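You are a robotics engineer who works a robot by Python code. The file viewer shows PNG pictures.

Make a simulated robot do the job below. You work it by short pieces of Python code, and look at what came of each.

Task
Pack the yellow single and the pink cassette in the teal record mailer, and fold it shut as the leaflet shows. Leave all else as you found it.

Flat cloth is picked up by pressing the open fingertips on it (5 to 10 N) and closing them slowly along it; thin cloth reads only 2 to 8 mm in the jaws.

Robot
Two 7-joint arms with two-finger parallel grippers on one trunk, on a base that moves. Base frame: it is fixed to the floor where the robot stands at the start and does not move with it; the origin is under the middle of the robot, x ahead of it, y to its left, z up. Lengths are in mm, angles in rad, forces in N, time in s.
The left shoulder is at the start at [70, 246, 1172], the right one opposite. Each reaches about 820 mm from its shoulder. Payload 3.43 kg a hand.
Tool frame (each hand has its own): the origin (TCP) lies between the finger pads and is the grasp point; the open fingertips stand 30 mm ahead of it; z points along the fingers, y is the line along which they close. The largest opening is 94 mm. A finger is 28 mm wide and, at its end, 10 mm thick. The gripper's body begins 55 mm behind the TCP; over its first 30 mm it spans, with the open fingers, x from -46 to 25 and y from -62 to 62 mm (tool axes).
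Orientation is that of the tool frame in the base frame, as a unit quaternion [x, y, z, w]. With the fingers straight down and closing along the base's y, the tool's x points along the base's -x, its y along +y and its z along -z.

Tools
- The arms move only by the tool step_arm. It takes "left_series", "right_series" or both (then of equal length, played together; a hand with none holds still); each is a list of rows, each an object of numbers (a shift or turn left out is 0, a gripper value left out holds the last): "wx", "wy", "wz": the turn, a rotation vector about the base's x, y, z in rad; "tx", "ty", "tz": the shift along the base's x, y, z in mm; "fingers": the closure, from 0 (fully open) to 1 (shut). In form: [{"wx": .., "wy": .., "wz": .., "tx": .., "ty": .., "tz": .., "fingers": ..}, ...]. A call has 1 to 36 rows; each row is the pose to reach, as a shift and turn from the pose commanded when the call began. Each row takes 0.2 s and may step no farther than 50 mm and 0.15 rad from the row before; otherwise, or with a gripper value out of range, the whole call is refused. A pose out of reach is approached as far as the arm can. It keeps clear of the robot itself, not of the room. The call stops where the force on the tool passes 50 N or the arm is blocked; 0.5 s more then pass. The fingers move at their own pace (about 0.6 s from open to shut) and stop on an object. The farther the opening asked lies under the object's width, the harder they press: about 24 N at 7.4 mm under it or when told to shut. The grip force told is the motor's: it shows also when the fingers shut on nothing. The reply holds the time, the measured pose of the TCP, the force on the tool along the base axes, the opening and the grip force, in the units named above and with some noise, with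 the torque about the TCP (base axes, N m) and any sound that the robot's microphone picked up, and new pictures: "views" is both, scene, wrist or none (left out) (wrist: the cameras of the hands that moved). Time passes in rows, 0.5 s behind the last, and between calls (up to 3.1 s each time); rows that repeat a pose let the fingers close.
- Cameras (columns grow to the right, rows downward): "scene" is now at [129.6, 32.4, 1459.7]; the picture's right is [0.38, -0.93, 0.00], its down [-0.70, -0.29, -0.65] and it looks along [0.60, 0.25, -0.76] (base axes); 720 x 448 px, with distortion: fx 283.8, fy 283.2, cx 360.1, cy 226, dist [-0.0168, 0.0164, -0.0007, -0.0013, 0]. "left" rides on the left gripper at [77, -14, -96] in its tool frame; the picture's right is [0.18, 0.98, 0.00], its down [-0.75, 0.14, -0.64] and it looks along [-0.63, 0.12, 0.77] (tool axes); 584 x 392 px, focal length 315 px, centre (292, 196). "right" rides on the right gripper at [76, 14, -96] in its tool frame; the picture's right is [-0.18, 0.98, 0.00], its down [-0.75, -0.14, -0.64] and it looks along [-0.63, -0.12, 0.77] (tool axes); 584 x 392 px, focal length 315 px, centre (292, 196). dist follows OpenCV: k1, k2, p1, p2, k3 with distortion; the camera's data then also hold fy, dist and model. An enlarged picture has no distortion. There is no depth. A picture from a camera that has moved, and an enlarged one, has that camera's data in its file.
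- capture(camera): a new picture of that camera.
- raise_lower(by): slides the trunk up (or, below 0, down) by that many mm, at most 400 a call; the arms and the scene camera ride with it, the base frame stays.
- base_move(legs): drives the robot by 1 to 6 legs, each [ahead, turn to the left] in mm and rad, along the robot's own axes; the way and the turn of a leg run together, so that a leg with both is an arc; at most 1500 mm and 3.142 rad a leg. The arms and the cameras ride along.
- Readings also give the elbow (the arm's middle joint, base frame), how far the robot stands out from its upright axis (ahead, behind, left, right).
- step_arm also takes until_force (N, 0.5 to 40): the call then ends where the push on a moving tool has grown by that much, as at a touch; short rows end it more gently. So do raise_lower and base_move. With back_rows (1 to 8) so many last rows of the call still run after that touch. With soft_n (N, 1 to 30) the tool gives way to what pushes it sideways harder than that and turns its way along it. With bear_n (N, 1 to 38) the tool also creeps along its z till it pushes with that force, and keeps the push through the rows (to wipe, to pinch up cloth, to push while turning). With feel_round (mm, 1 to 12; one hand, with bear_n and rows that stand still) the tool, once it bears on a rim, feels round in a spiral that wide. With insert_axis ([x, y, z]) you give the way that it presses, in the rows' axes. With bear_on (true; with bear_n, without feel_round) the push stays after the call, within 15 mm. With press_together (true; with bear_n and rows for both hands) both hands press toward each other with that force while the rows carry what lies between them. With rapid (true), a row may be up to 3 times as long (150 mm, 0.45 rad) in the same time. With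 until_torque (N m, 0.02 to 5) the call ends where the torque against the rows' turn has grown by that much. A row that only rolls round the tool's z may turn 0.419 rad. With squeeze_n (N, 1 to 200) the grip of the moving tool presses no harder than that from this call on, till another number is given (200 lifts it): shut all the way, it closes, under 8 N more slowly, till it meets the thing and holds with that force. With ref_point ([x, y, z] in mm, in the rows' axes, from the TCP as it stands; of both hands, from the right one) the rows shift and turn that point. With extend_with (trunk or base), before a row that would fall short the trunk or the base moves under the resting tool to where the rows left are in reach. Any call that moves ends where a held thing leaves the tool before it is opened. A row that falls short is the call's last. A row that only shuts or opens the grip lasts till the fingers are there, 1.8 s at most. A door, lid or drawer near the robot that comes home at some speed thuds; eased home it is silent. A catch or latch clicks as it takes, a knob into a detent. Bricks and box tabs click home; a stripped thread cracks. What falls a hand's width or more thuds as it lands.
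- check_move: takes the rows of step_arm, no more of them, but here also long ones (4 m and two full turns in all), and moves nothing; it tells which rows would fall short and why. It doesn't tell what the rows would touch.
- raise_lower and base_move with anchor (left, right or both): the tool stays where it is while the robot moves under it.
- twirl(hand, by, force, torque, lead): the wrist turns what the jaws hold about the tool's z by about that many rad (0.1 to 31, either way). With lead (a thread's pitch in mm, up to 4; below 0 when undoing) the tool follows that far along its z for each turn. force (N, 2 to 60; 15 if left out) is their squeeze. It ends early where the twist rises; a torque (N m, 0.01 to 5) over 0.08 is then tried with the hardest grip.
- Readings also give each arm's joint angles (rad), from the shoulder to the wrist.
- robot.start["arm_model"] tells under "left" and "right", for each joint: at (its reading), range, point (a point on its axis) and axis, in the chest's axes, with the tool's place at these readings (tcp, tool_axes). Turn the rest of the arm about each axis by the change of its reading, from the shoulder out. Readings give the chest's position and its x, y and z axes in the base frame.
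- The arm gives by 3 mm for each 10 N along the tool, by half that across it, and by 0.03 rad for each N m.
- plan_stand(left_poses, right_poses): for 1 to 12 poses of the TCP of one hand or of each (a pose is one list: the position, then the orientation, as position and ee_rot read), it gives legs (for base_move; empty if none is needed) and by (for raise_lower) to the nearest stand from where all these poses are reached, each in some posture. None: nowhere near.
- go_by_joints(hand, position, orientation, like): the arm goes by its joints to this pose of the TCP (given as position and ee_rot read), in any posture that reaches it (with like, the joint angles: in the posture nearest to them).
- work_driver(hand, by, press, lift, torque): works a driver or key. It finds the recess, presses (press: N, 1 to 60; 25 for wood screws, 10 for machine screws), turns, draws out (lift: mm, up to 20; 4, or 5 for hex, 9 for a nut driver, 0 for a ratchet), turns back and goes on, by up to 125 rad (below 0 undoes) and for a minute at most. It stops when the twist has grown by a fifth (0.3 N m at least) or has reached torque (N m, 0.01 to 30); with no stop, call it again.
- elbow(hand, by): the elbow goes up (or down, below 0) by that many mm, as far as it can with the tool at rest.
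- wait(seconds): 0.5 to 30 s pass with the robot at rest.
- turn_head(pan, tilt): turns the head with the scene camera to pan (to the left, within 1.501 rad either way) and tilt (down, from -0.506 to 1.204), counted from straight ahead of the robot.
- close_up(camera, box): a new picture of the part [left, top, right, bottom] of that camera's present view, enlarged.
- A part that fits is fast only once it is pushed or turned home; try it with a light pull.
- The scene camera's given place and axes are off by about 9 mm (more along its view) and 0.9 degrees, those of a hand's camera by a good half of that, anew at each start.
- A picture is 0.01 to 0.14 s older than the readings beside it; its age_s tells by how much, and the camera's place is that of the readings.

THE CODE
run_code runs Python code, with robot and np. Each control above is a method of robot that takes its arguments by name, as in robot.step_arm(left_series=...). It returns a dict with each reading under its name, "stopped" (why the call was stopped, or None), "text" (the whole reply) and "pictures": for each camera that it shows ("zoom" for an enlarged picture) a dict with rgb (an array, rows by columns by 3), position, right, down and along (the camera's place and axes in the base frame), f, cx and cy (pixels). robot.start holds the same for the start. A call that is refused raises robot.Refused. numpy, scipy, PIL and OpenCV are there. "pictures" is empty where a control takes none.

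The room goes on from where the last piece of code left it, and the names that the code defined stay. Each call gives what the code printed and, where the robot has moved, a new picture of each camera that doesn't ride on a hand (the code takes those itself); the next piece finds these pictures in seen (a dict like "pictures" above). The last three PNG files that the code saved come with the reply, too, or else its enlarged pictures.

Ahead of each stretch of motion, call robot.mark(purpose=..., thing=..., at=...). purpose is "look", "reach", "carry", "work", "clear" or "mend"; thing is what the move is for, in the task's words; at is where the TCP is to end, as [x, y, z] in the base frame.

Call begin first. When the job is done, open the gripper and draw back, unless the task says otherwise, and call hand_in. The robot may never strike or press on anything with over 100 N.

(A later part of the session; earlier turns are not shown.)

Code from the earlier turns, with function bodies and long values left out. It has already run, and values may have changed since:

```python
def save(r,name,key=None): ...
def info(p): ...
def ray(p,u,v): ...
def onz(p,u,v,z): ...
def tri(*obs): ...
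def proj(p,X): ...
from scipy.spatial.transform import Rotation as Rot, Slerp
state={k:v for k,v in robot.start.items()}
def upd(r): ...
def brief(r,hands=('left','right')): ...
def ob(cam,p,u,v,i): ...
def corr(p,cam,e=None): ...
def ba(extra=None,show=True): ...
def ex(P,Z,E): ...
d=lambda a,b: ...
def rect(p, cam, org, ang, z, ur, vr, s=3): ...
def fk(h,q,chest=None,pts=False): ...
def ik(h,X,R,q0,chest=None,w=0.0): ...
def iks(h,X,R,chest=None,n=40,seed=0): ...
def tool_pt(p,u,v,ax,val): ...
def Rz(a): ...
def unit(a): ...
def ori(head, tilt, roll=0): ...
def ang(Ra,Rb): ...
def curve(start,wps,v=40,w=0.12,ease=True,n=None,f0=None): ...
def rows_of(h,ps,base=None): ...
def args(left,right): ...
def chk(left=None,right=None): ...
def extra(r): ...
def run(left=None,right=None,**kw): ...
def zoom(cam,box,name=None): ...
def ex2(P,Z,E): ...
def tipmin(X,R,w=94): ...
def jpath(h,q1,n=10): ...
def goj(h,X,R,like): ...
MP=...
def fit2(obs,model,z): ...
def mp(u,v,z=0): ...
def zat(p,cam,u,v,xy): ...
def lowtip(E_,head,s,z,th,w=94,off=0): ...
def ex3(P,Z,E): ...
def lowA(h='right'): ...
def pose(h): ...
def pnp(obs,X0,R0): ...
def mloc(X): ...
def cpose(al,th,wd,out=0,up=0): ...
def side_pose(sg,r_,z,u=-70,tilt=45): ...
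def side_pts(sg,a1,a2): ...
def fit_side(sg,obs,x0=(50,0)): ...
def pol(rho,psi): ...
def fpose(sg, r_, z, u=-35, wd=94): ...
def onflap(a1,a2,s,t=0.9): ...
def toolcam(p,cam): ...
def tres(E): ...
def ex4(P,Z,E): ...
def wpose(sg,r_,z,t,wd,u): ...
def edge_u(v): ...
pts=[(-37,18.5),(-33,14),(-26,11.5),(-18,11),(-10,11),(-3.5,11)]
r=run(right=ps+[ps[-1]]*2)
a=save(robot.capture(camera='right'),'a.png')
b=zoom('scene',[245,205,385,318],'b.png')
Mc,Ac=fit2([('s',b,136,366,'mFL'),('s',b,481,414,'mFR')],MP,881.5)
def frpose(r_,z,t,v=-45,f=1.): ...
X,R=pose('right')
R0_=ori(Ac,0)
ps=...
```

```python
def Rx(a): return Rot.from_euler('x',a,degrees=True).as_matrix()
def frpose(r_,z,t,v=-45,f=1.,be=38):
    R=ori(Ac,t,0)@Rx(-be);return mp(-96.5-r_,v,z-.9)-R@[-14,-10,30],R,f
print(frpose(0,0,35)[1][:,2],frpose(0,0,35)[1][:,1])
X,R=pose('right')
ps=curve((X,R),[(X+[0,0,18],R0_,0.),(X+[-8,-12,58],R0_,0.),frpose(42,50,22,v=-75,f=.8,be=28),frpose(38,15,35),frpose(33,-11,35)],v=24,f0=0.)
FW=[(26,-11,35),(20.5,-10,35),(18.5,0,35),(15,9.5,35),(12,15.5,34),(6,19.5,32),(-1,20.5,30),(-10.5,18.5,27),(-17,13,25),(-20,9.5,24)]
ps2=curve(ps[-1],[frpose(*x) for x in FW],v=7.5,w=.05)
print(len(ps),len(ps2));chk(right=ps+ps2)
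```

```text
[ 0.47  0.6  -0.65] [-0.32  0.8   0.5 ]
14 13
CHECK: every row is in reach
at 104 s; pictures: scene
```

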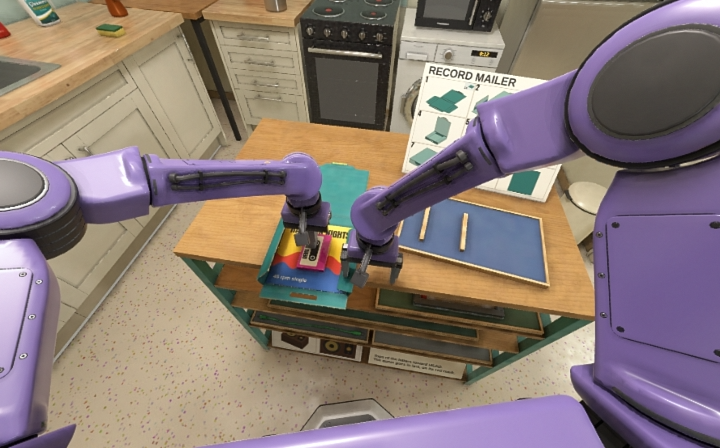

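```python
def frpose(r_,z,t,v=-36,f=1.,be=38):
    R=ori(Ac,t,0)@Rx(-be);return mp(-96.5-r_,v,z-.9)-R@[-14,-10,30],R,f
X,R=pose('right')
ps=curve((X,R),[(X+[0,0,20],R0_,0.),(X+[-8,-14,60],R0_,0.),frpose(42,50,22,v=-75,f=.8,be=28),frpose(38,15,35),frpose(33,-11,35)],v=22,f0=0.)
if chk(right=ps):
    robot.mark(purpose='reach',thing='front wall of the mailer',at=ps[-1][0].round().tolist());r=run(right=ps)
print(r['left_wrist_force'])
X,R=pose('right');print(mloc(X+R@[-14,-10,30])+[96.5,0,.9])
a=save(robot.capture(camera='right'),'a.png');b=zoom('scene',[245,205,405,335],'b.png')
```

```text
CHECK: every row is in reach
t 108.9 stopped None
right [357.7, 111.2, 881.0] [-0.078, 0.908, 0.294, 0.289] F [0.7, 0.0, -0.5] T [-0.01, 0.0, -0.01] w 0.0 g 17.3 
   q [2.138, -0.223, 0.688, 2.351, -0.068, 1.23, -0.178] elb [390.7, -86.7, 1308.9]
  >> right joints allow a turn about the tool's z of: [5.76, -0.175]
[0.5, 0.7, 19.4]
[-30.91 -37.06 -16.17]
at 109 s; pictures: scene, a.png, b.png
```

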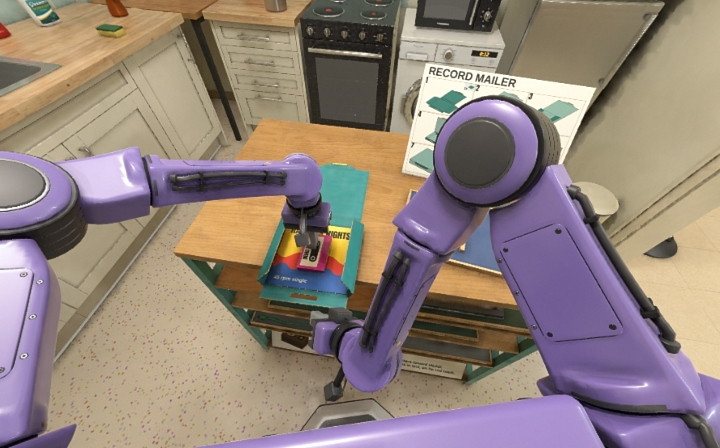

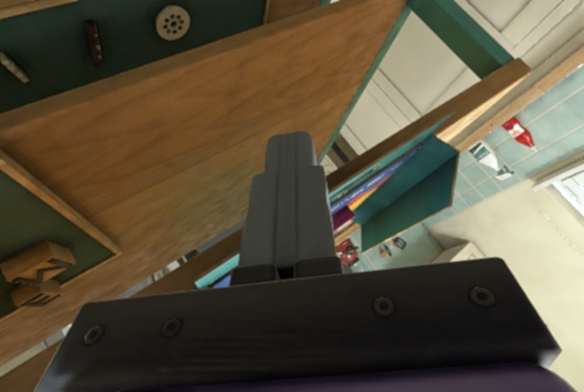

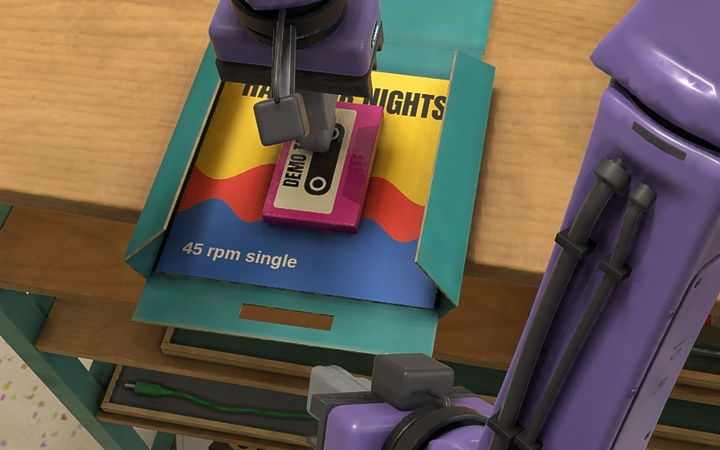

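```python
Mc,Ac=fit2([('s',b,131,320,'mFL'),('s',b,432,361,'mFR')],MP,881.5) if False else (Mc,Ac)
print(proj(corr(b,'s'),[mp(-123.5,96),mp(-123.5,-96)]))
fit_side(-1,[('s',b,414,261,'eF'),('s',b,457,307,'kF'),('s',b,456,51,'eB'),('s',b,494,67,'kB')],(70,70))
ps2=curve(pose('right'),[frpose(*x) for x in FW],v=7.5,w=.05)
if chk(right=ps2):
    robot.mark(purpose='work',thing='front wall of the mailer',at=ps2[-1][0].round().tolist());r=run(right=ps2+[ps2[-1]]*2)
print(r['left_wrist_force'])
X,R=pose('right');print(mloc(X+R@[-14,-10,30])+[96.5,0,.9])
a=save(robot.capture(camera='right'),'a.png');b=zoom('scene',[245,225,385,330],'b.png');c=save(robot.capture(camera='left'),'c.png')
```

```text
[[131.46 320.04]
 [430.31 361.75]]
wall, flap [63.18 69.52] res [ 0.3  0.3 -0.6 -0.2 -0.2  0.1  0.2  0.5]
CHECK: every row is in reach
t 112.1 stopped None
right [406.2, 108.4, 914.8] [-0.055, 0.923, 0.32, 0.207] F [-8.0, -3.5, 12.6] T [0.04, -0.14, 0.05] w 0.0 g 17.0 
   q [2.182, 0.15, 0.686, 2.325, 0.033, 0.77, -0.215] elb [414.9, -191.2, 1320.9]
  >> right joints allow a turn about the tool's z of: [6.109, -1.222]
[4.2, 1.0, 18.3]
[ 14.18 -36.77  13.12]
at 114 s; pictures: scene, a.png, b.png, c.png
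```

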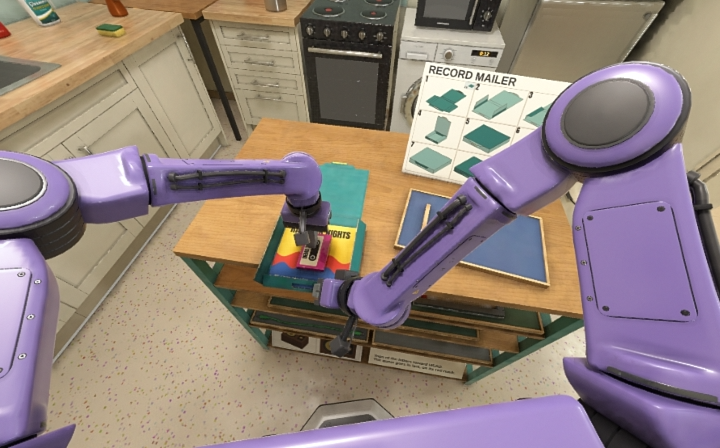

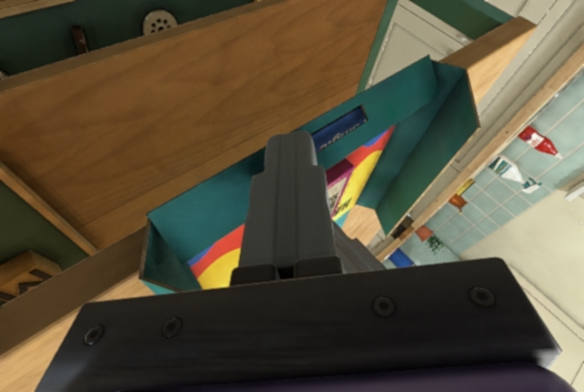

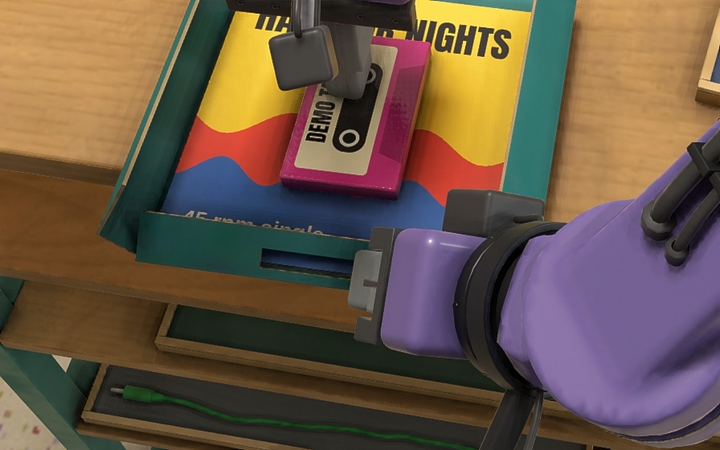

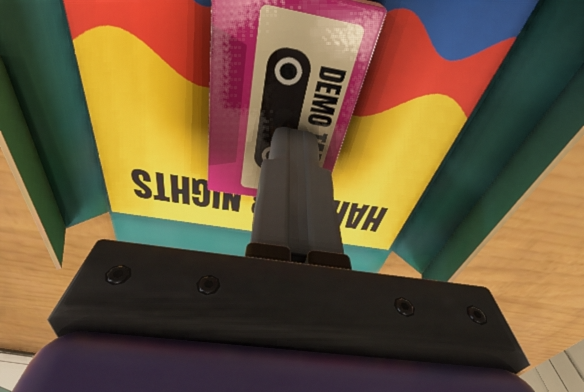

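```python
g3=zoom('scene',[245,255,325,305],'a.png');g4=zoom('scene',[255,200,385,290],'b.png');g5=zoom('right',[360,30,510,170],'c.png')
print(state['chest position'])
print(proj(corr(g3,'s'),[mp(-96.5,96.5),mp(-95,96.5)]),proj(corr(g4,'s'),[mp(95,96.5),mp(95,-96.5),mp(124.7,96.5),mp(124.7,-96.5)]))
```

```text
[41.0, 3.5, 1172.2]
[[157.07 272.92]
 [159.14 267.48]] [[196.52  99.38]
 [556.07 142.28]
 [212.4   57.53]
 [563.6   98.68]]
at 114 s; pictures: a.png, b.png, c.png
```

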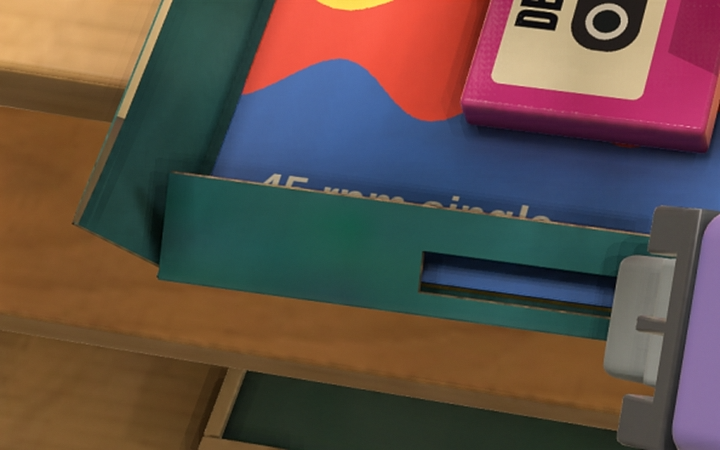

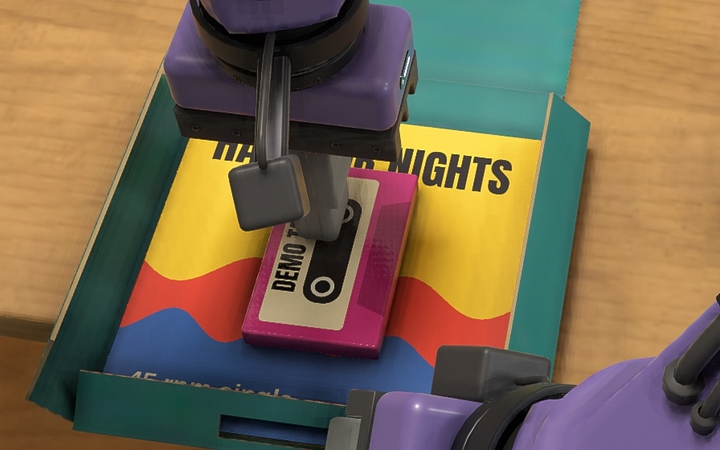

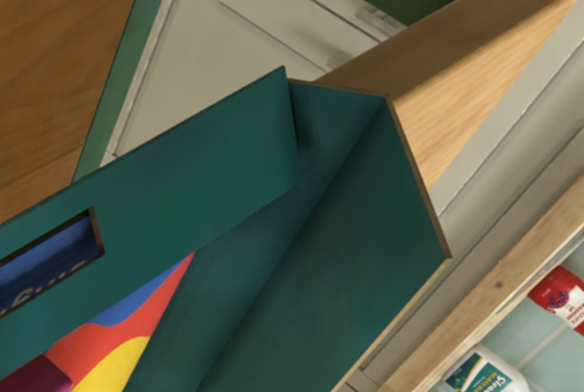

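```python
fit_side(1,[('s',g3,121,119,'eF'),('s',g3,75,223,'kF'),('r',g5,449,258,'eF'),('r',g5,388,96,'kF')],(50,70))
fit_side(-1,[('s',g4,551,94,'eB'),('s',g4,589,123,'kB')],(50,70))
print('front top L',mloc(tri((corr(g3,'s'),171,172),(corr(g5,'r'),298,186))[0]),'front root L',mloc(tri((corr(g3,'s'),159,277),(corr(g5,'r'),283,67))[0]),'knee',mloc(tri((corr(g3,'s'),75,223),(corr(g5,'r'),388,96))[0]),'tip',mloc(tri((corr(g3,'s'),121,119),(corr(g5,'r'),449,258))[0]))
print('single back',mloc(onz(corr(g4,'s'),541,140,884.5)),mloc(onz(corr(g4,'s'),420,126,884.5)))
```

```text
wall, flap [45.37 70.05] res [-0.7 -0.1 -0.7  0.5 -0.2  0.8 -0.9 -0.2]
wall, flap [48.52 68.85] res [-0.  -0.1 -0.1  0.3]
front top L [-76.93  95.48  16.8 ] front root L [-97.66  96.12  -0.7 ] knee [-94.99 113.43  18.3 ] tip [-83.26  96.25  53.9 ]
single back [ 93.03 -88.8    3.  ] [ 92.75 -24.87   3.  ]
at 114 s; pictures: none, as the robot has not moved
```

```python
X,R=pose('right');U=X+R@[-14,-10,30]
ps=curve((X,R),[(X+Rz(Ac)@[-8,0,10],R),(X+Rz(Ac)@[-24,-2,18],R),(X+Rz(Ac)@[-45,-30,35],R)],v=14)
if chk(right=ps):
    robot.mark(purpose='clear',thing='front wall of the mailer',at=ps[-1][0].round().tolist());r=run(right=ps)
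print(r['left_wrist_force'])
a=save(robot.capture(camera='right'),'a.png');b=zoom('scene',[245,205,385,310],'b.png');g3=zoom('scene',[245,255,325,305],'c.png')
```

```text
CHECK: right hand would fall short: row 7 (row 7: joint 4 at its end (1 is at the shoulder); short by 5.0 mm and 0.0 rad; the last pose is in reach with the trunk moved by 50.0 mm; with extend_with the robot looks for a place from which the rows are in reach)
[4.2, 1.0, 18.3]
at 114 s; pictures: scene, a.png, b.png, c.png
```

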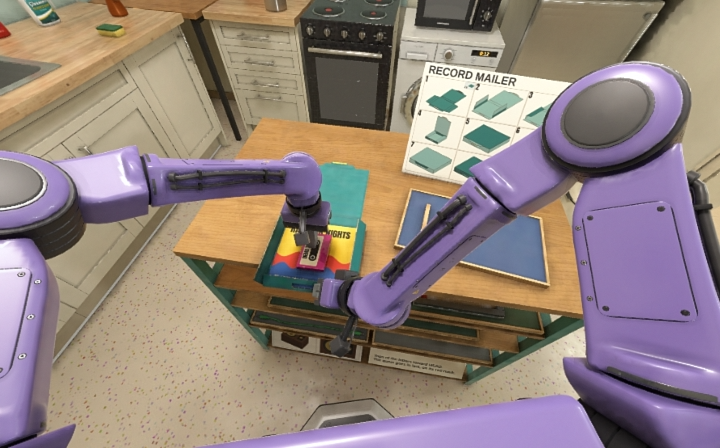

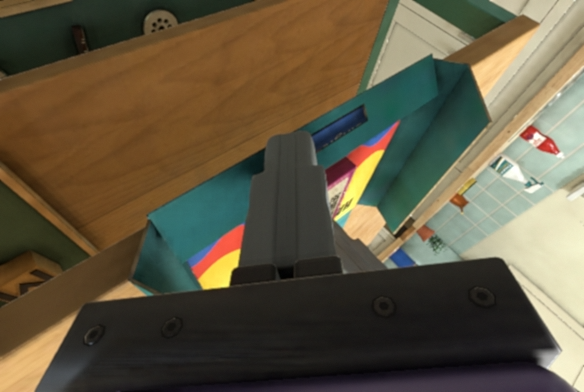

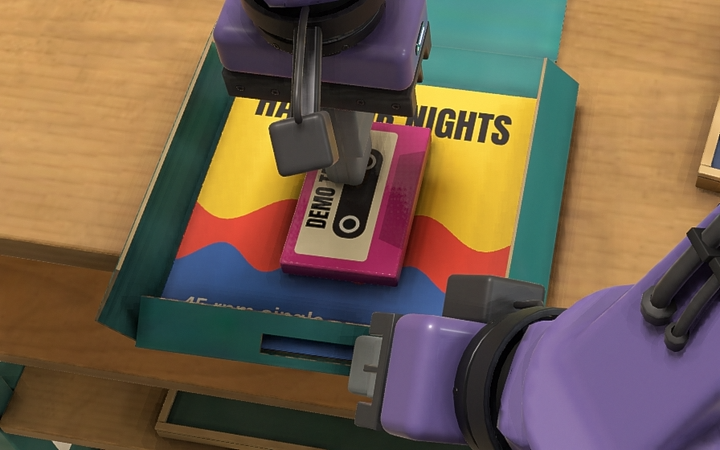

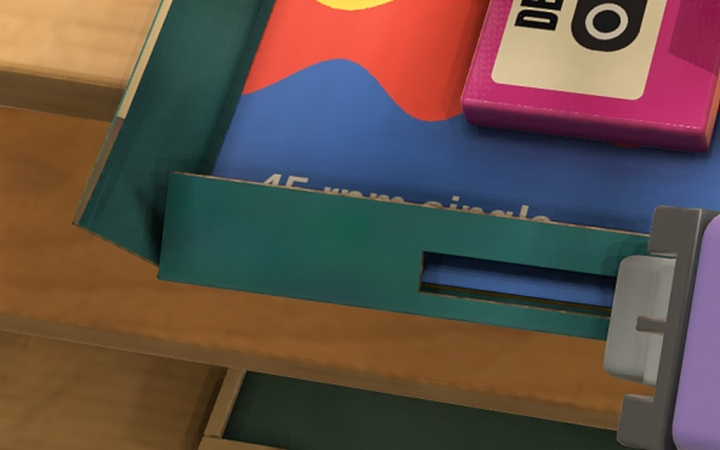

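```python
X,R=pose('right')
ps=curve((X,R),[frpose(-9,25,24),frpose(2,38,20,be=30),frpose(8,58,12,v=-30,be=15)],v=11,w=.08)
if chk(right=ps):
    robot.mark(purpose='clear',thing='front wall of the mailer',at=ps[-1][0].round().tolist());r=run(right=ps)
print(r['left_wrist_force'])
a=save(robot.capture(camera='right'),'a.png');b=zoom('scene',[245,205,385,310],'b.png');g3=zoom('scene',[245,255,325,305],'c.png')
```

```text
CHECK: every row is in reach
t 116.5 stopped None
right [393.5, 130.0, 963.4] [0.009, 0.987, 0.121, 0.1] F [-0.6, -0.6, 0.3] T [0.0, -0.01, -0.03] w 0.0 g 16.9 
   q [2.372, 0.031, 0.913, 2.105, 1.588, 0.702, -1.237] elb [374.5, -160.3, 1369.0]
  >> right joints allow a turn about the tool's z of: [4.189, -1.745]
[-0.3, -1.0, 21.6]
at 116 s; pictures: scene, a.png, b.png, c.png
```

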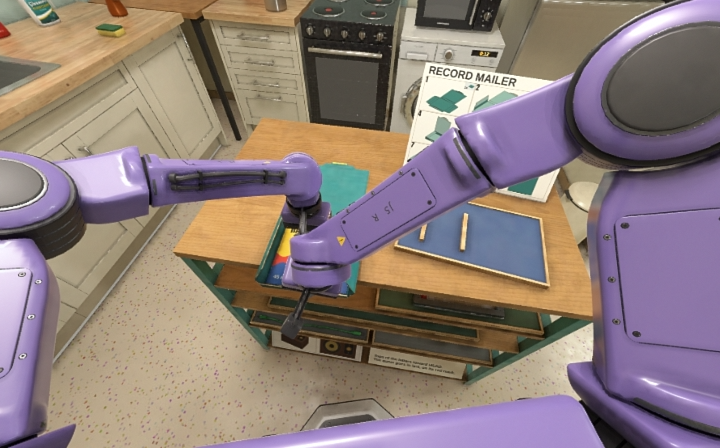

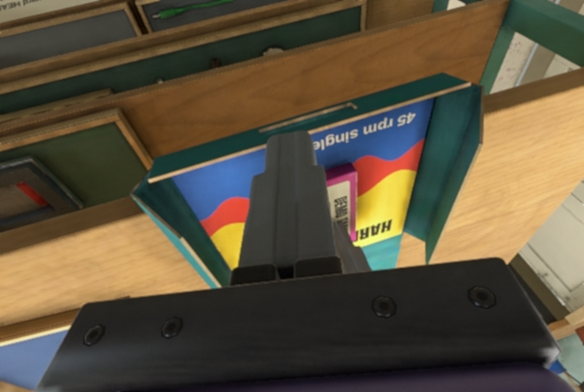

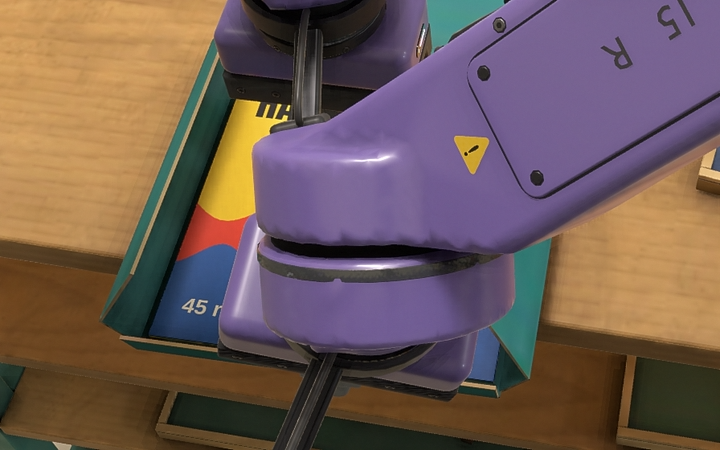

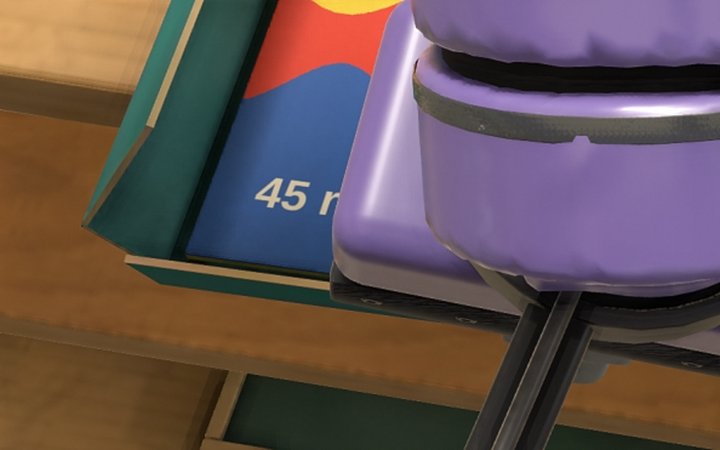

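```python
g5=zoom('right',[390,55,510,155],'a.png');g6=zoom('right',[115,135,235,235],'b.png')
print('front top L',mloc(tri((corr(g3,'s'),126,258),(corr(a,'r'),474,83))[0]),'front root L',mloc(tri((corr(g3,'s'),163,284),(corr(a,'r'),443,73))[0]))
fit_side(1,[('s',g3,151,126,'eF'),('s',g3,83,226,'kF'),('r',a,482,143,'eF'),('r',a,482,85,'kF')],(50,70))
fit_side(-1,[('s',b,528,378,'kF'),('r',a,131,194,'kF')],(50,70))
```

```text
front top L [-103.67   96.11   24.9 ] front root L [-96.75  95.76  -2.3 ]
wall, flap [54.91 69.27] res [0.7 0.7 0.  0.3 0.  2.2 6.8 1.8]
wall, flap [52.74 70.  ] res [ 0.5  1.2  0.5 -0.7]
at 116 s; pictures: a.png, b.png
```

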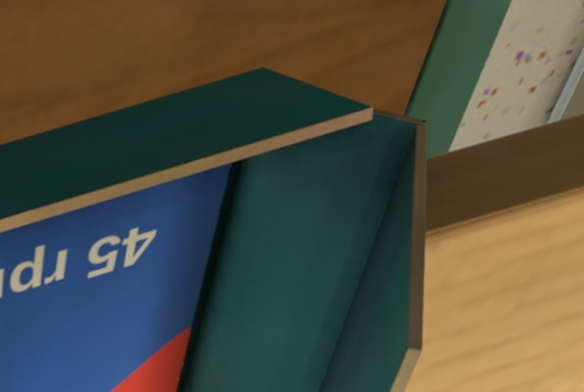

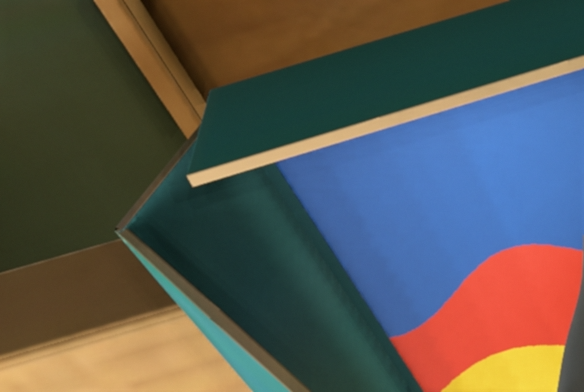

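```python
Xl,Rl=pose('left');Xr,Rr=pose('right');dzl=np.array([0,0,5.5])
US=-15
def sq(sg,r_,z): return wpose(sg,r_,z,20,0,US)
pl=curve((Xl,Rl),[(Xl+[-3,8,45]+dzl,Rl),(sq(1,0,72)[0]+dzl,ori(Ac-90,12,-90)),(sq(1,27,45)[0]+dzl,sq(1,0,0)[1]),(sq(1,25,14)[0]+dzl,sq(1,0,0)[1])],v=24)
pr=curve((Xr,Rr),[(Xr+Rz(Ac)@[12,-55,10],ori(Ac+90,12,90)),sq(-1,27,52)[:2],sq(-1,25,14)[:2]],n=len(pl))
print(len(pl),[mloc(p[0]+30*p[1][:,2]).round().tolist() for p in pl],[mloc(p[0]+30*p[1][:,2]).round().tolist() for p in pr],sep='\n')
if chk(left=pl,right=pr):
    robot.mark(purpose='mend',thing='side walls of the mailer',at=pr[-1][0].round().tolist());r=run(left=pl,right=pr)
for h,sg in(('left',1),('right',-1)):
    X,R=pose(h);print(mloc(X+R@[0,-sg*10,30])*[1,sg,1]-[0,96.5,-.9])
b=zoom('scene',[235,200,395,312],'b.png')
```

```text
12
[[21.0, 8.0, 24.0], [20.0, 10.0, 45.0], [18.0, 15.0, 63.0], [14.0, 23.0, 67.0], [6.0, 42.0, 69.0], [-3.0, 66.0, 70.0], [-11.0, 90.0, 72.0], [-15.0, 110.0, 72.0], [-15.0, 128.0, 60.0], [-15.0, 133.0, 40.0], [-15.0, 132.0, 24.0], [-15.0, 131.0, 15.0]]
[[-115.0, -27.0, 54.0], [-115.0, -41.0, 58.0], [-112.0, -59.0, 61.0], [-109.0, -75.0, 62.0], [-97.0, -90.0, 62.0], [-75.0, -105.0, 60.0], [-50.0, -118.0, 58.0], [-28.0, -128.0, 54.0], [-16.0, -133.0, 49.0], [-15.0, -133.0, 38.0], [-15.0, -132.0, 19.0], [-15.0, -131.0, 10.0]]
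CHECK: every row is in reach
t 120.2 stopped None
left [507.7, 296.0, 916.8] [0.019, 0.985, -0.171, -0.005] F [1.0, 0.3, -0.2] T [0.01, -0.01, -0.01] w 0.0 g 18.8 
   q [1.777, 0.838, 1.08, 1.655, -0.757, -1.274, 0.724] elb [224.9, 501.4, 1203.4]
right [494.6, 13.0, 917.4] [0.016, 0.984, 0.176, 0.007] F [0.6, 0.7, -1.1] T [-0.01, -0.05, 0.02] w 0.0 g 17.5 
   q [2.145, 0.592, 0.703, 2.058, 1.723, 0.663, -1.948] elb [414.7, -315.6, 1292.7]
  >> left joints allow a turn about the tool's z of: [4.014, -3.491]
  >> right joints allow a turn about the tool's z of: [5.585, -1.047]
[-13.18  26.64  11.52]
[-14.84  24.51  12.68]
at 120 s; pictures: scene, b.png
```

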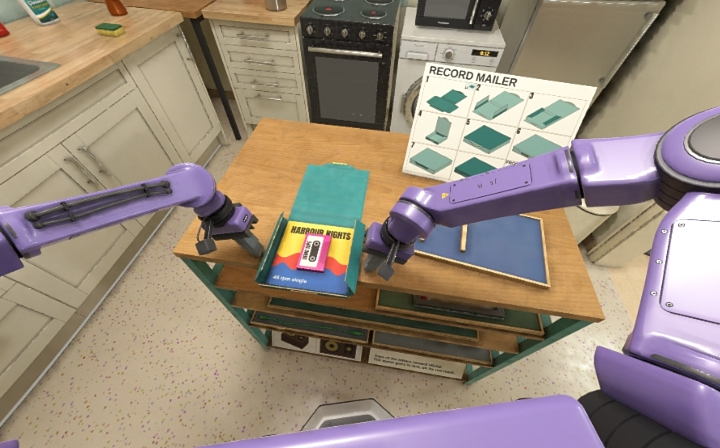

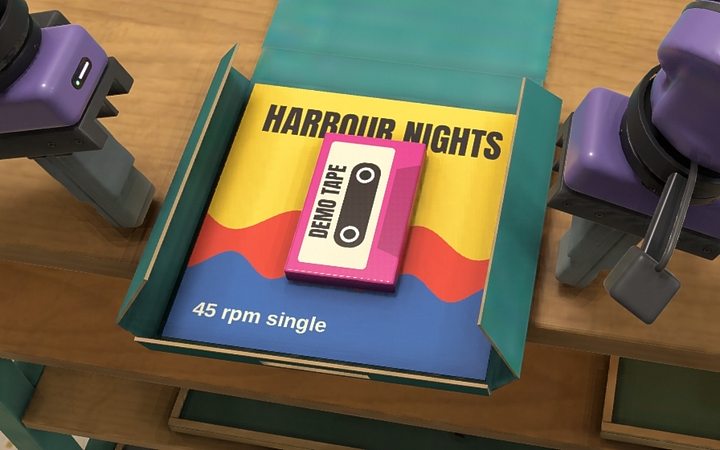

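```python
SQ=[(14,14),(7,17.5),(1,19.5),(-6.5,18.5),(-11.5,16),(-15,13.5)]
pl=curve(pose('left'),[sq(1,*p)[:2] for p in SQ],n=9);pr=curve(pose('right'),[sq(-1,*p)[:2] for p in SQ],n=9)
if chk(left=pl,right=pr):
    robot.mark(purpose='work',thing='side walls of the mailer',at=pr[-1][0].round().tolist());r=run(left=pl+[pl[-1]]*3,right=pr+[pr[-1]]*3)
for h,sg in(('left',1),('right',-1)):
    X,R=pose(h);print(mloc(X+R@[0,-sg*10,30])*[1,sg,1]-[0,96.5,-.9])
b=zoom('scene',[245,205,385,310],'b.png')
```

```text
CHECK: every row is in reach
t 122.7 stopped None
left [504.7, 256.3, 920.2] [0.016, 0.985, -0.173, -0.002] F [1.8, 8.1, 3.9] T [0.17, 0.02, 0.08] w 0.0 g 18.7 
   q [1.798, 0.775, 1.065, 1.703, -0.784, -1.21, 0.801] elb [235.9, 489.2, 1212.4]
right [497.1, 48.6, 920.8] [0.019, 0.985, 0.173, 0.003] F [-0.2, -8.4, 5.5] T [-0.12, 0.03, 0.01] w 0.0 g 17.1 
   q [2.107, 0.471, 0.766, 1.972, 1.777, 0.677, -1.916] elb [426.1, -279.9, 1293.9]
  >> left joints allow a turn about the tool's z of: [4.014, -3.491]
  >> right joints allow a turn about the tool's z of: [5.411, -1.047]
[-14.4  -12.48  14.96]
[-14.4  -11.54  15.4 ]
at 123 s; pictures: scene, b.png
```

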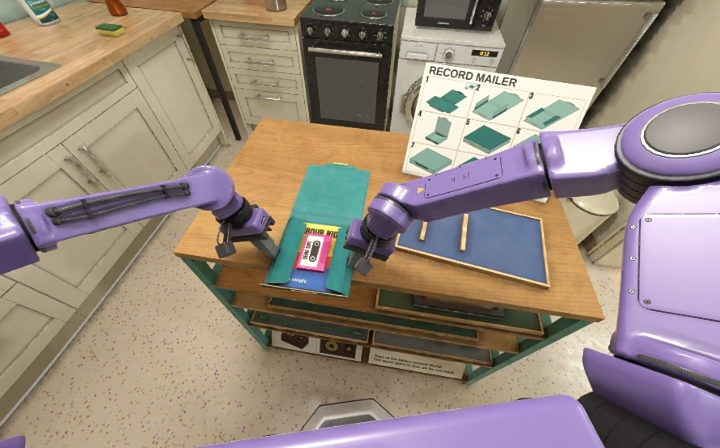

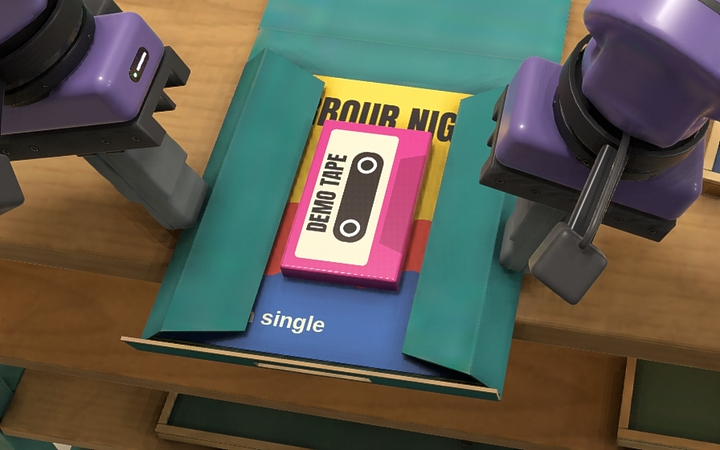

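```python
def Ry(a): return Rot.from_euler('y',a,degrees=True).as_matrix()
def lpose(u,v,z,t,be):
    R=ori(Ac-90,t,-90)@Ry(-be);return mp(u,v,z)-R@[14,-10,30],R
print(lpose(0,0,0,45,25)[1][:,2])
def dpose(u,v,z,t,be):
    R=ori(Ac,t,0)@Rx(-be);return mp(u,v,z)-R@[14,-10,30],R
pl=curve(pose('left'),[sq(1,-3,21)[:2],sq(1,20,27)[:2],lpose(70,135,45,32,12),lpose(180,112,30,45,27),lpose(185,106,16,45,27)],v=24)
pr=curve(pose('right'),[sq(-1,-3,21)[:2],sq(-1,20,29)[:2],sq(-1,14,70)[:2],dpose(-72,-50,66,14,15),dpose(-80,-8,50,18,15),dpose(-80,-8,10,18,15)],v=24)
print(len(pl),len(pr),[mloc(p[0]+30*p[1][:,2]).round().tolist() for p in pl],[mloc(p[0]+30*p[1][:,2]).round().tolist() for p in pr],sep='\n')
chk(left=pl,right=pr)
```

```text
[ 0.4  -0.66 -0.64]
13
13
[[-15.0, 100.0, 15.0], [-15.0, 118.0, 21.0], [-11.0, 130.0, 26.0], [8.0, 137.0, 31.0], [35.0, 142.0, 37.0], [64.0, 144.0, 41.0], [90.0, 145.0, 42.0], [116.0, 143.0, 42.0], [144.0, 138.0, 40.0], [168.0, 133.0, 36.0], [187.0, 126.0, 30.0], [195.0, 121.0, 21.0], [197.0, 118.0, 13.0]]
[[-15.0, -101.0, 16.0], [-15.0, -120.0, 21.0], [-15.0, -125.0, 38.0], [-15.0, -121.0, 64.0], [-18.0, -112.0, 68.0], [-29.0, -94.0, 70.0], [-44.0, -71.0, 71.0], [-56.0, -48.0, 72.0], [-63.0, -25.0, 70.0], [-67.0, -1.0, 61.0], [-67.0, 2.0, 46.0], [-67.0, 2.0, 27.0], [-67.0, 2.0, 17.0]]
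CHECK: every row is in reach
at 123 s; pictures: scene
```

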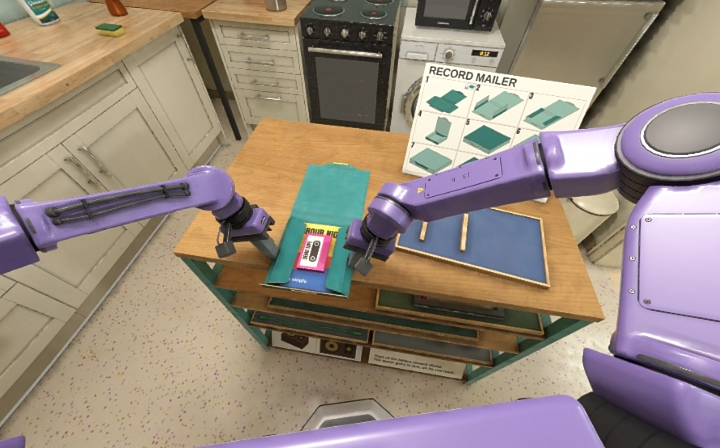

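```python
pl=curve(pose('left'),[sq(1,-3,21)[:2],sq(1,22,28)[:2],lpose(70,135,45,32,12),lpose(180,114,32,45,27),lpose(185,109,19,45,27)],v=23)
pr=curve(pose('right'),[sq(-1,-3,21)[:2],sq(-1,22,30)[:2],sq(-1,16,71)[:2],dpose(-72,-50,68,14,15),dpose(-80,-8,50,18,15),dpose(-80,-8,12,18,15)],v=23)
robot.mark(purpose='reach',thing='lid of the mailer',at=pl[-1][0].round().tolist());r=run(left=pl,right=pr)
X,R=pose('left');print(mloc(X+R@[14,-10,30]),tipmin(X,R,0))
X,R=pose('right');print(mloc(X+R@[14,-10,30]))
a=save(robot.capture(camera='left'),'a.png');b=zoom('scene',[235,150,405,320],'b.png');c=save(robot.capture(camera='right'),'c.png')
```

```text
t 126.1 stopped None
left [702.9, 282.7, 914.2] [-0.068, 0.9, -0.378, 0.207] F [-0.1, -0.6, 0.1] T [-0.04, 0.0, -0.02] w 0.0 g 19.2 
   q [1.374, 0.471, 1.471, 0.813, -0.415, -1.005, 0.11] elb [297.7, 420.2, 1120.1]
right [438.6, 152.4, 927.4] [-0.001, 0.98, 0.125, 0.156] F [-0.1, -0.3, 0.1] T [0.02, -0.04, 0.01] w 0.0 g 16.9 
   q [2.292, -0.103, 0.817, 1.963, 1.403, 0.646, -1.103] elb [379.4, -122.1, 1348.4]
  >> left joints allow a turn about the tool's z of: [3.316, -3.142]
  >> right joints allow a turn about the tool's z of: [5.934, -1.92]
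[183.11 106.2   16.72] 884.054066529831
[-80.62  -4.48  11.76]
at 126 s; pictures: scene, a.png, b.png, c.png
```

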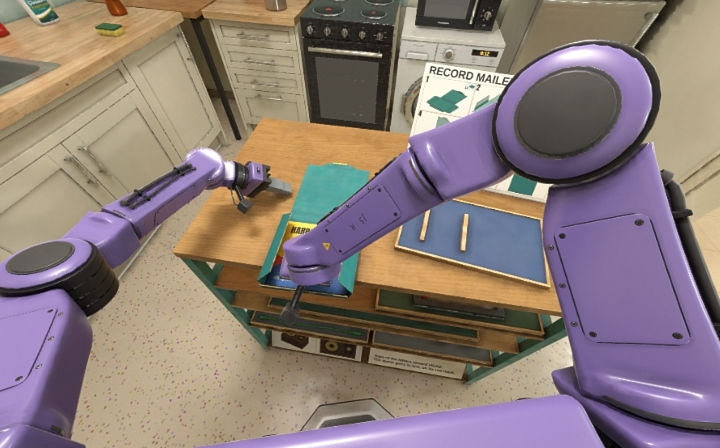

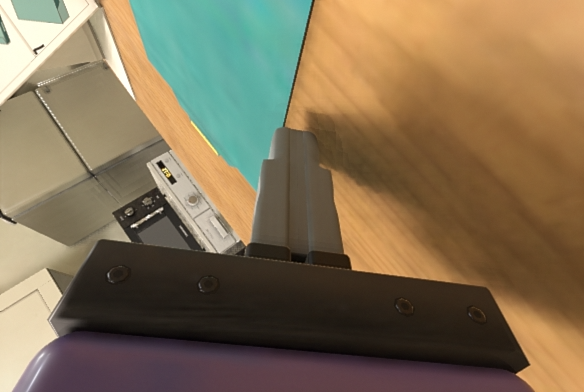

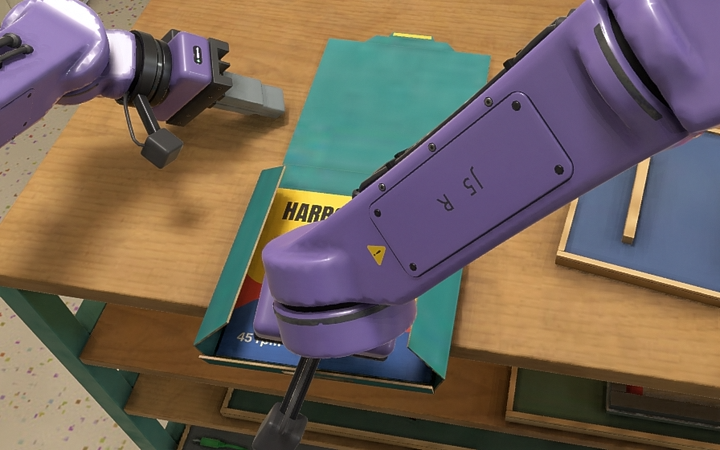

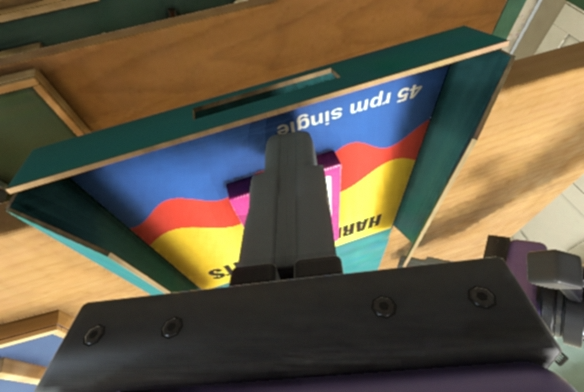

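```python
g3=zoom('scene',[245,255,365,310],'a.png');g4=zoom('scene',[270,150,390,230],'b.png');g5=zoom('right',[420,10,560,170],'c.png')
print(proj(corr(g4,'s'),[mp(321.5,96.5),mp(321.5,-96.5),mp(125,96.5)]),proj(corr(g3,'s'),[mp(-97,96,-1.8),mp(-97,-96,-1.8)]))
```

```text
[[238.23  85.1 ]
 [581.37 121.59]
 [138.56 350.  ]] [[107.71 253.  ]
 [615.02 322.56]]
at 126 s; pictures: a.png, b.png, c.png
```

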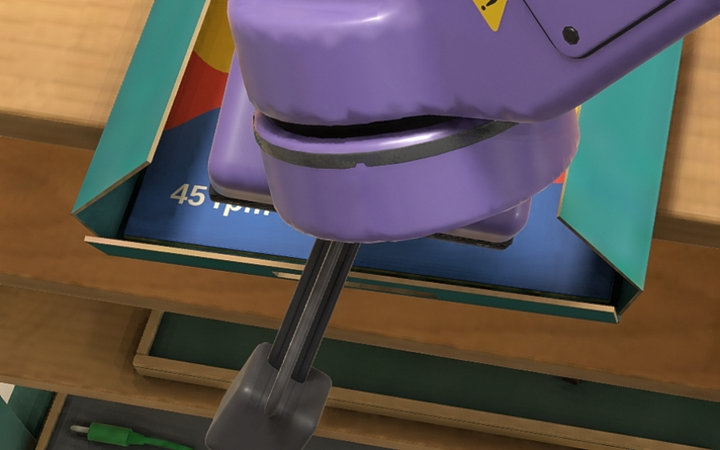

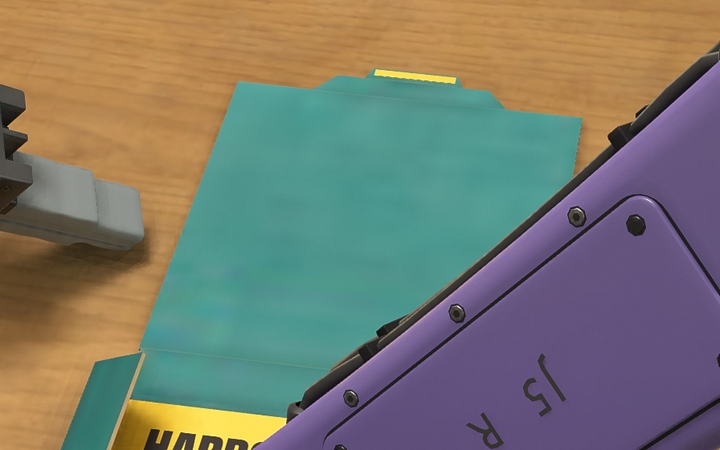

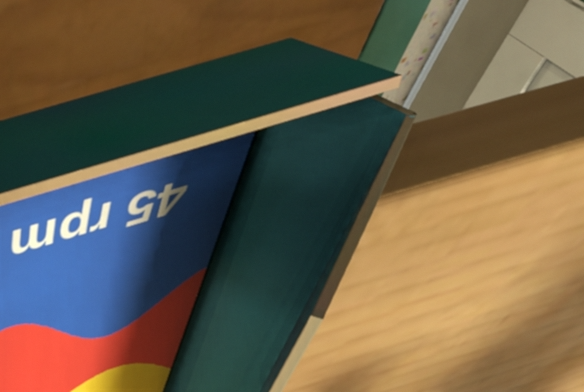

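```python
fit_side(1,[('s',g3,151,163,'eF'),('s',g3,73,213,'kF'),('s',g4,143,353,'eB'),('s',g4,95,362,'kB')],(70,70))
fit_side(-1,[('s',g3,558,215,'eF'),('s',g3,643,290,'kF')],(70,70))
print('front top L',mloc(tri((corr(g3,'s'),85,238),(corr(g5,'r'),401,80))[0]),'edge u',edge_u(0))
X,R=pose('right');D=mloc(X+R@[14,-10,30])
ps=[dpose(-80,D[1],z,18,15) for z in(7,3.5,1,-1.5,-3.5,-5)]+[dpose(-80,D[1],-5,18,15)]
robot.mark(purpose='work',thing='teal record mailer',at=ps[-1][0].round().tolist());r=run(right=ps)
X,R=pose('right');print(mloc(X+R@[14,-10,30]))
a=save(robot.capture(camera='left'),'a.png');b=zoom('scene',[235,130,405,320],'b.png')
```

```text
wall, flap [74.15 66.14] res [-0.6 -0.4 -0.3  0.3  0.6  0.6  0.5  0.4]
wall, flap [69.28 70.76] res [ 0.3  0.6 -0.6  0.6]
front top L [-103.66   95.91   23.4 ] edge u -47.989833733751276
t 127.7 stopped None
right [439.8, 152.7, 911.6] [-0.002, 0.98, 0.126, 0.156] F [-0.1, -0.6, 2.7] T [-0.08, -0.03, 0.02] w 0.0 g 17.1 
   q [2.258, -0.131, 0.792, 1.95, 1.347, 0.627, -1.04] elb [380.6, -113.9, 1337.4]
  >> right joints allow a turn about the tool's z of: [5.934, -1.92]
[-80.15  -4.45  -4.62]
at 128 s; pictures: scene, a.png, b.png
```

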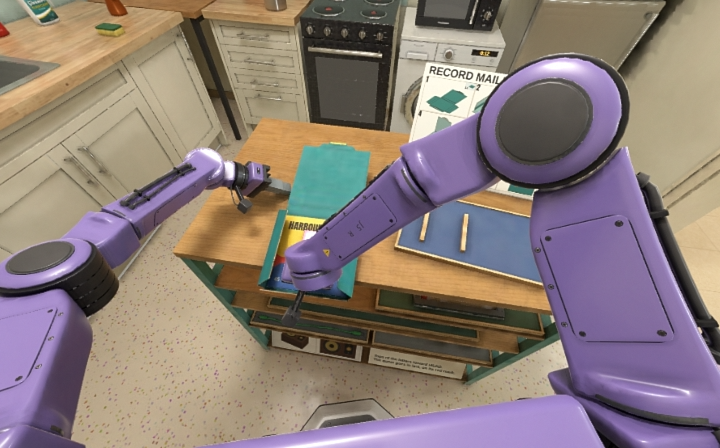

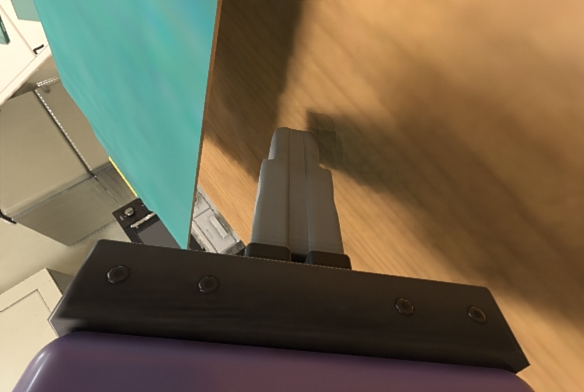

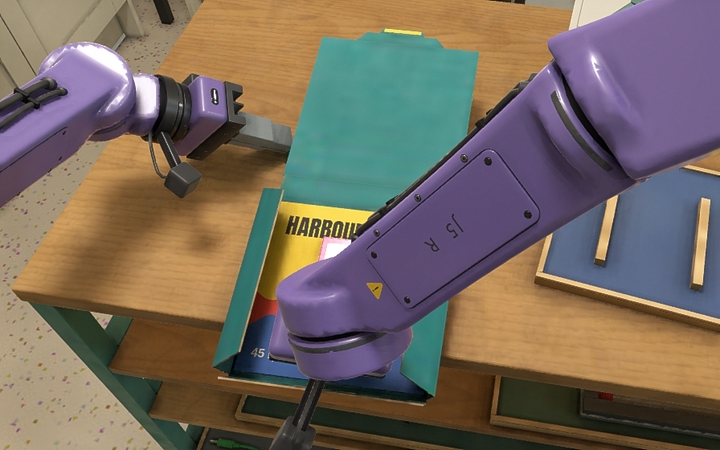

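```python
pl=curve(pose('left'),[lpose(184,96,20,54,27),lpose(184,82.5,22,62,27)],v=9,w=.06)
if chk(left=pl):
    robot.mark(purpose='reach',thing='lid of the mailer',at=pl[-1][0].round().tolist());r=run(left=pl)
X,R=pose('left');print(mloc(X+R@[14,-10,30]),tipmin(X,R,0))
a=save(robot.capture(camera='left'),'a.png')
pr=curve(pose('right'),[dpose(-80,-4.5,-1,18,15),dpose(-80,-4.5,3,18,15)],n=3,ease=False)
pr+=curve(pr[-1],[dpose(-78,-5,22,20,16),dpose(-45,-8,30,27,19),dpose(-22,-8,21,30,20)],v=17)
print(len(pr));chk(right=pr)
```

```text
CHECK: every row is in reach
t 129.4 stopped None
left [702.8, 260.4, 909.3] [-0.108, 0.835, -0.504, 0.192] F [0.1, -0.6, -0.6] T [0.0, 0.03, -0.04] w 0.0 g 19.0 
   q [1.237, 0.4, 1.639, 0.66, -0.169, -1.131, 0.019] elb [301.5, 398.4, 1088.3]
  >> left joints allow a turn about the tool's z of: [3.142, -3.142]
[184.36  80.69  21.76] 885.5953529601577
10
CHECK: every row is in reach
at 129 s; pictures: scene, a.png
```

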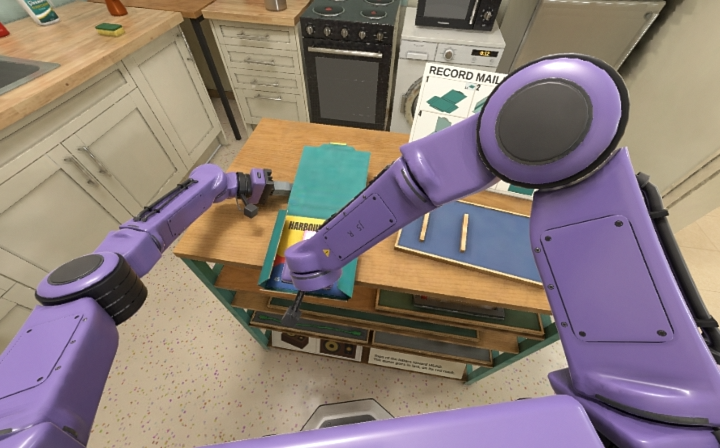

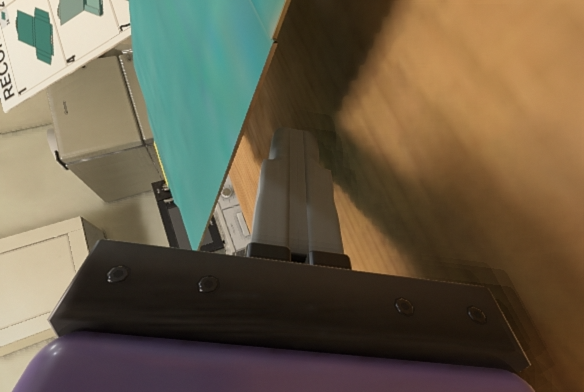

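```python
pr=curve(pose('right'),[dpose(-80,-4.5,-1,18,15),dpose(-80,-4.5,4,18,15)],n=3,ease=False)
pr+=curve(pr[-1],[dpose(-78,-5,25,20,16),dpose(-42,-8,32,27,19),dpose(-16,-8,22,30,20)],v=17)
pr+=[dpose(-16,-8,z,30,20) for z in(18,15,12.5,11,11)]
robot.mark(purpose='work',thing='teal record mailer',at=pr[-1][0].round().tolist());r=run(right=pr)
X,R=pose('right');print(mloc(X+R@[14,-10,30]),r['left_wrist_force'])
a=save(robot.capture(camera='left'),'a.png');b=zoom('scene',[235,130,405,320],'b.png');c=save(robot.capture(camera='right'),'c.png')
```

```text
t 132.5 stopped None
right [497.0, 143.2, 931.7] [-0.029, 0.949, 0.168, 0.264] F [2.6, 2.0, 10.3] T [0.07, -0.1, 0.02] w 0.0 g 17.3 
   q [2.304, -0.108, 0.702, 1.976, 0.894, 0.625, -0.731] elb [377.9, -124.7, 1347.8]
  >> right joints allow a turn about the tool's z of: [5.934, -0.524]
[-14.43  -8.67  15.05] [-0.3, 0.7, -2.9]
at 133 s; pictures: scene, a.png, b.png, c.png
```

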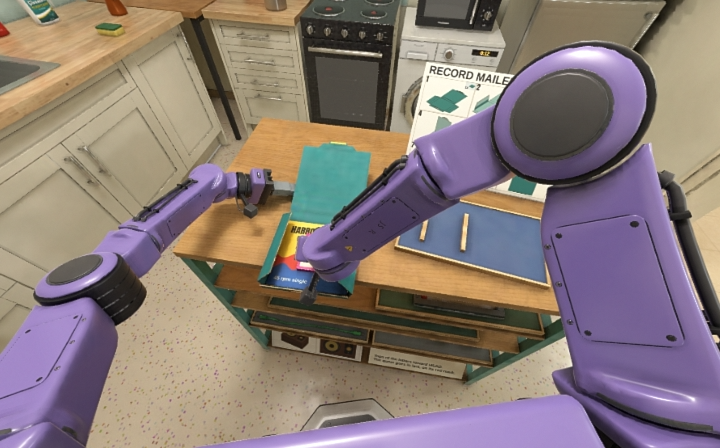

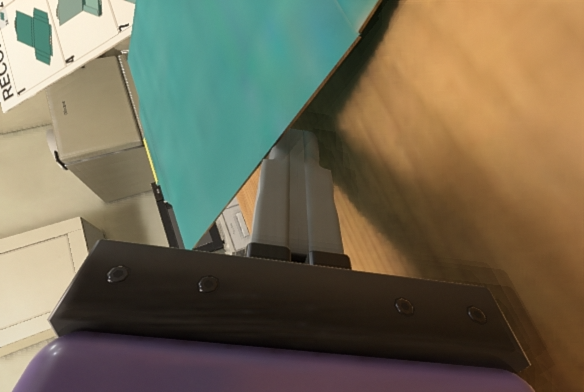

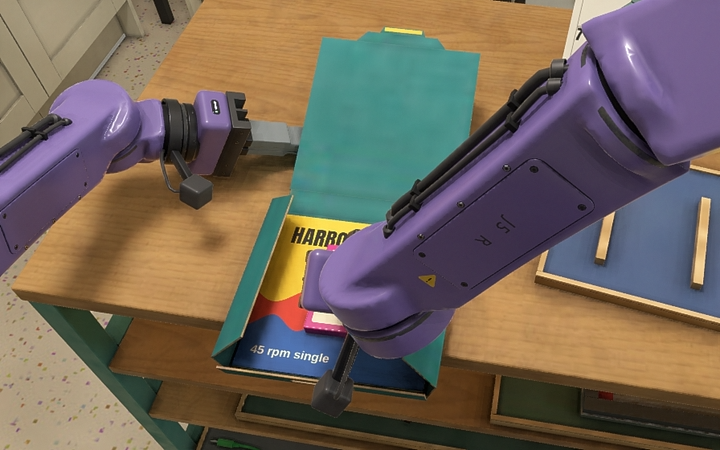

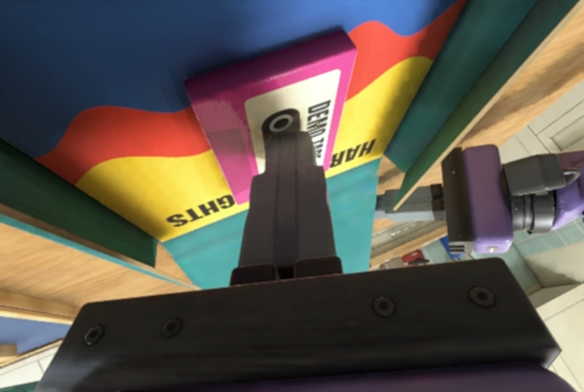

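```python
g3=zoom('scene',[245,255,365,310],'a.png');g4=zoom('scene',[265,130,385,230],'b.png')
print(proj(corr(g3,'s'),[mp(-97,96,-1.8),mp(-97,-96,-1.8)]))
```

```text
[[107.69 251.14]
 [615.42 320.81]]
at 133 s; pictures: a.png, b.png
```

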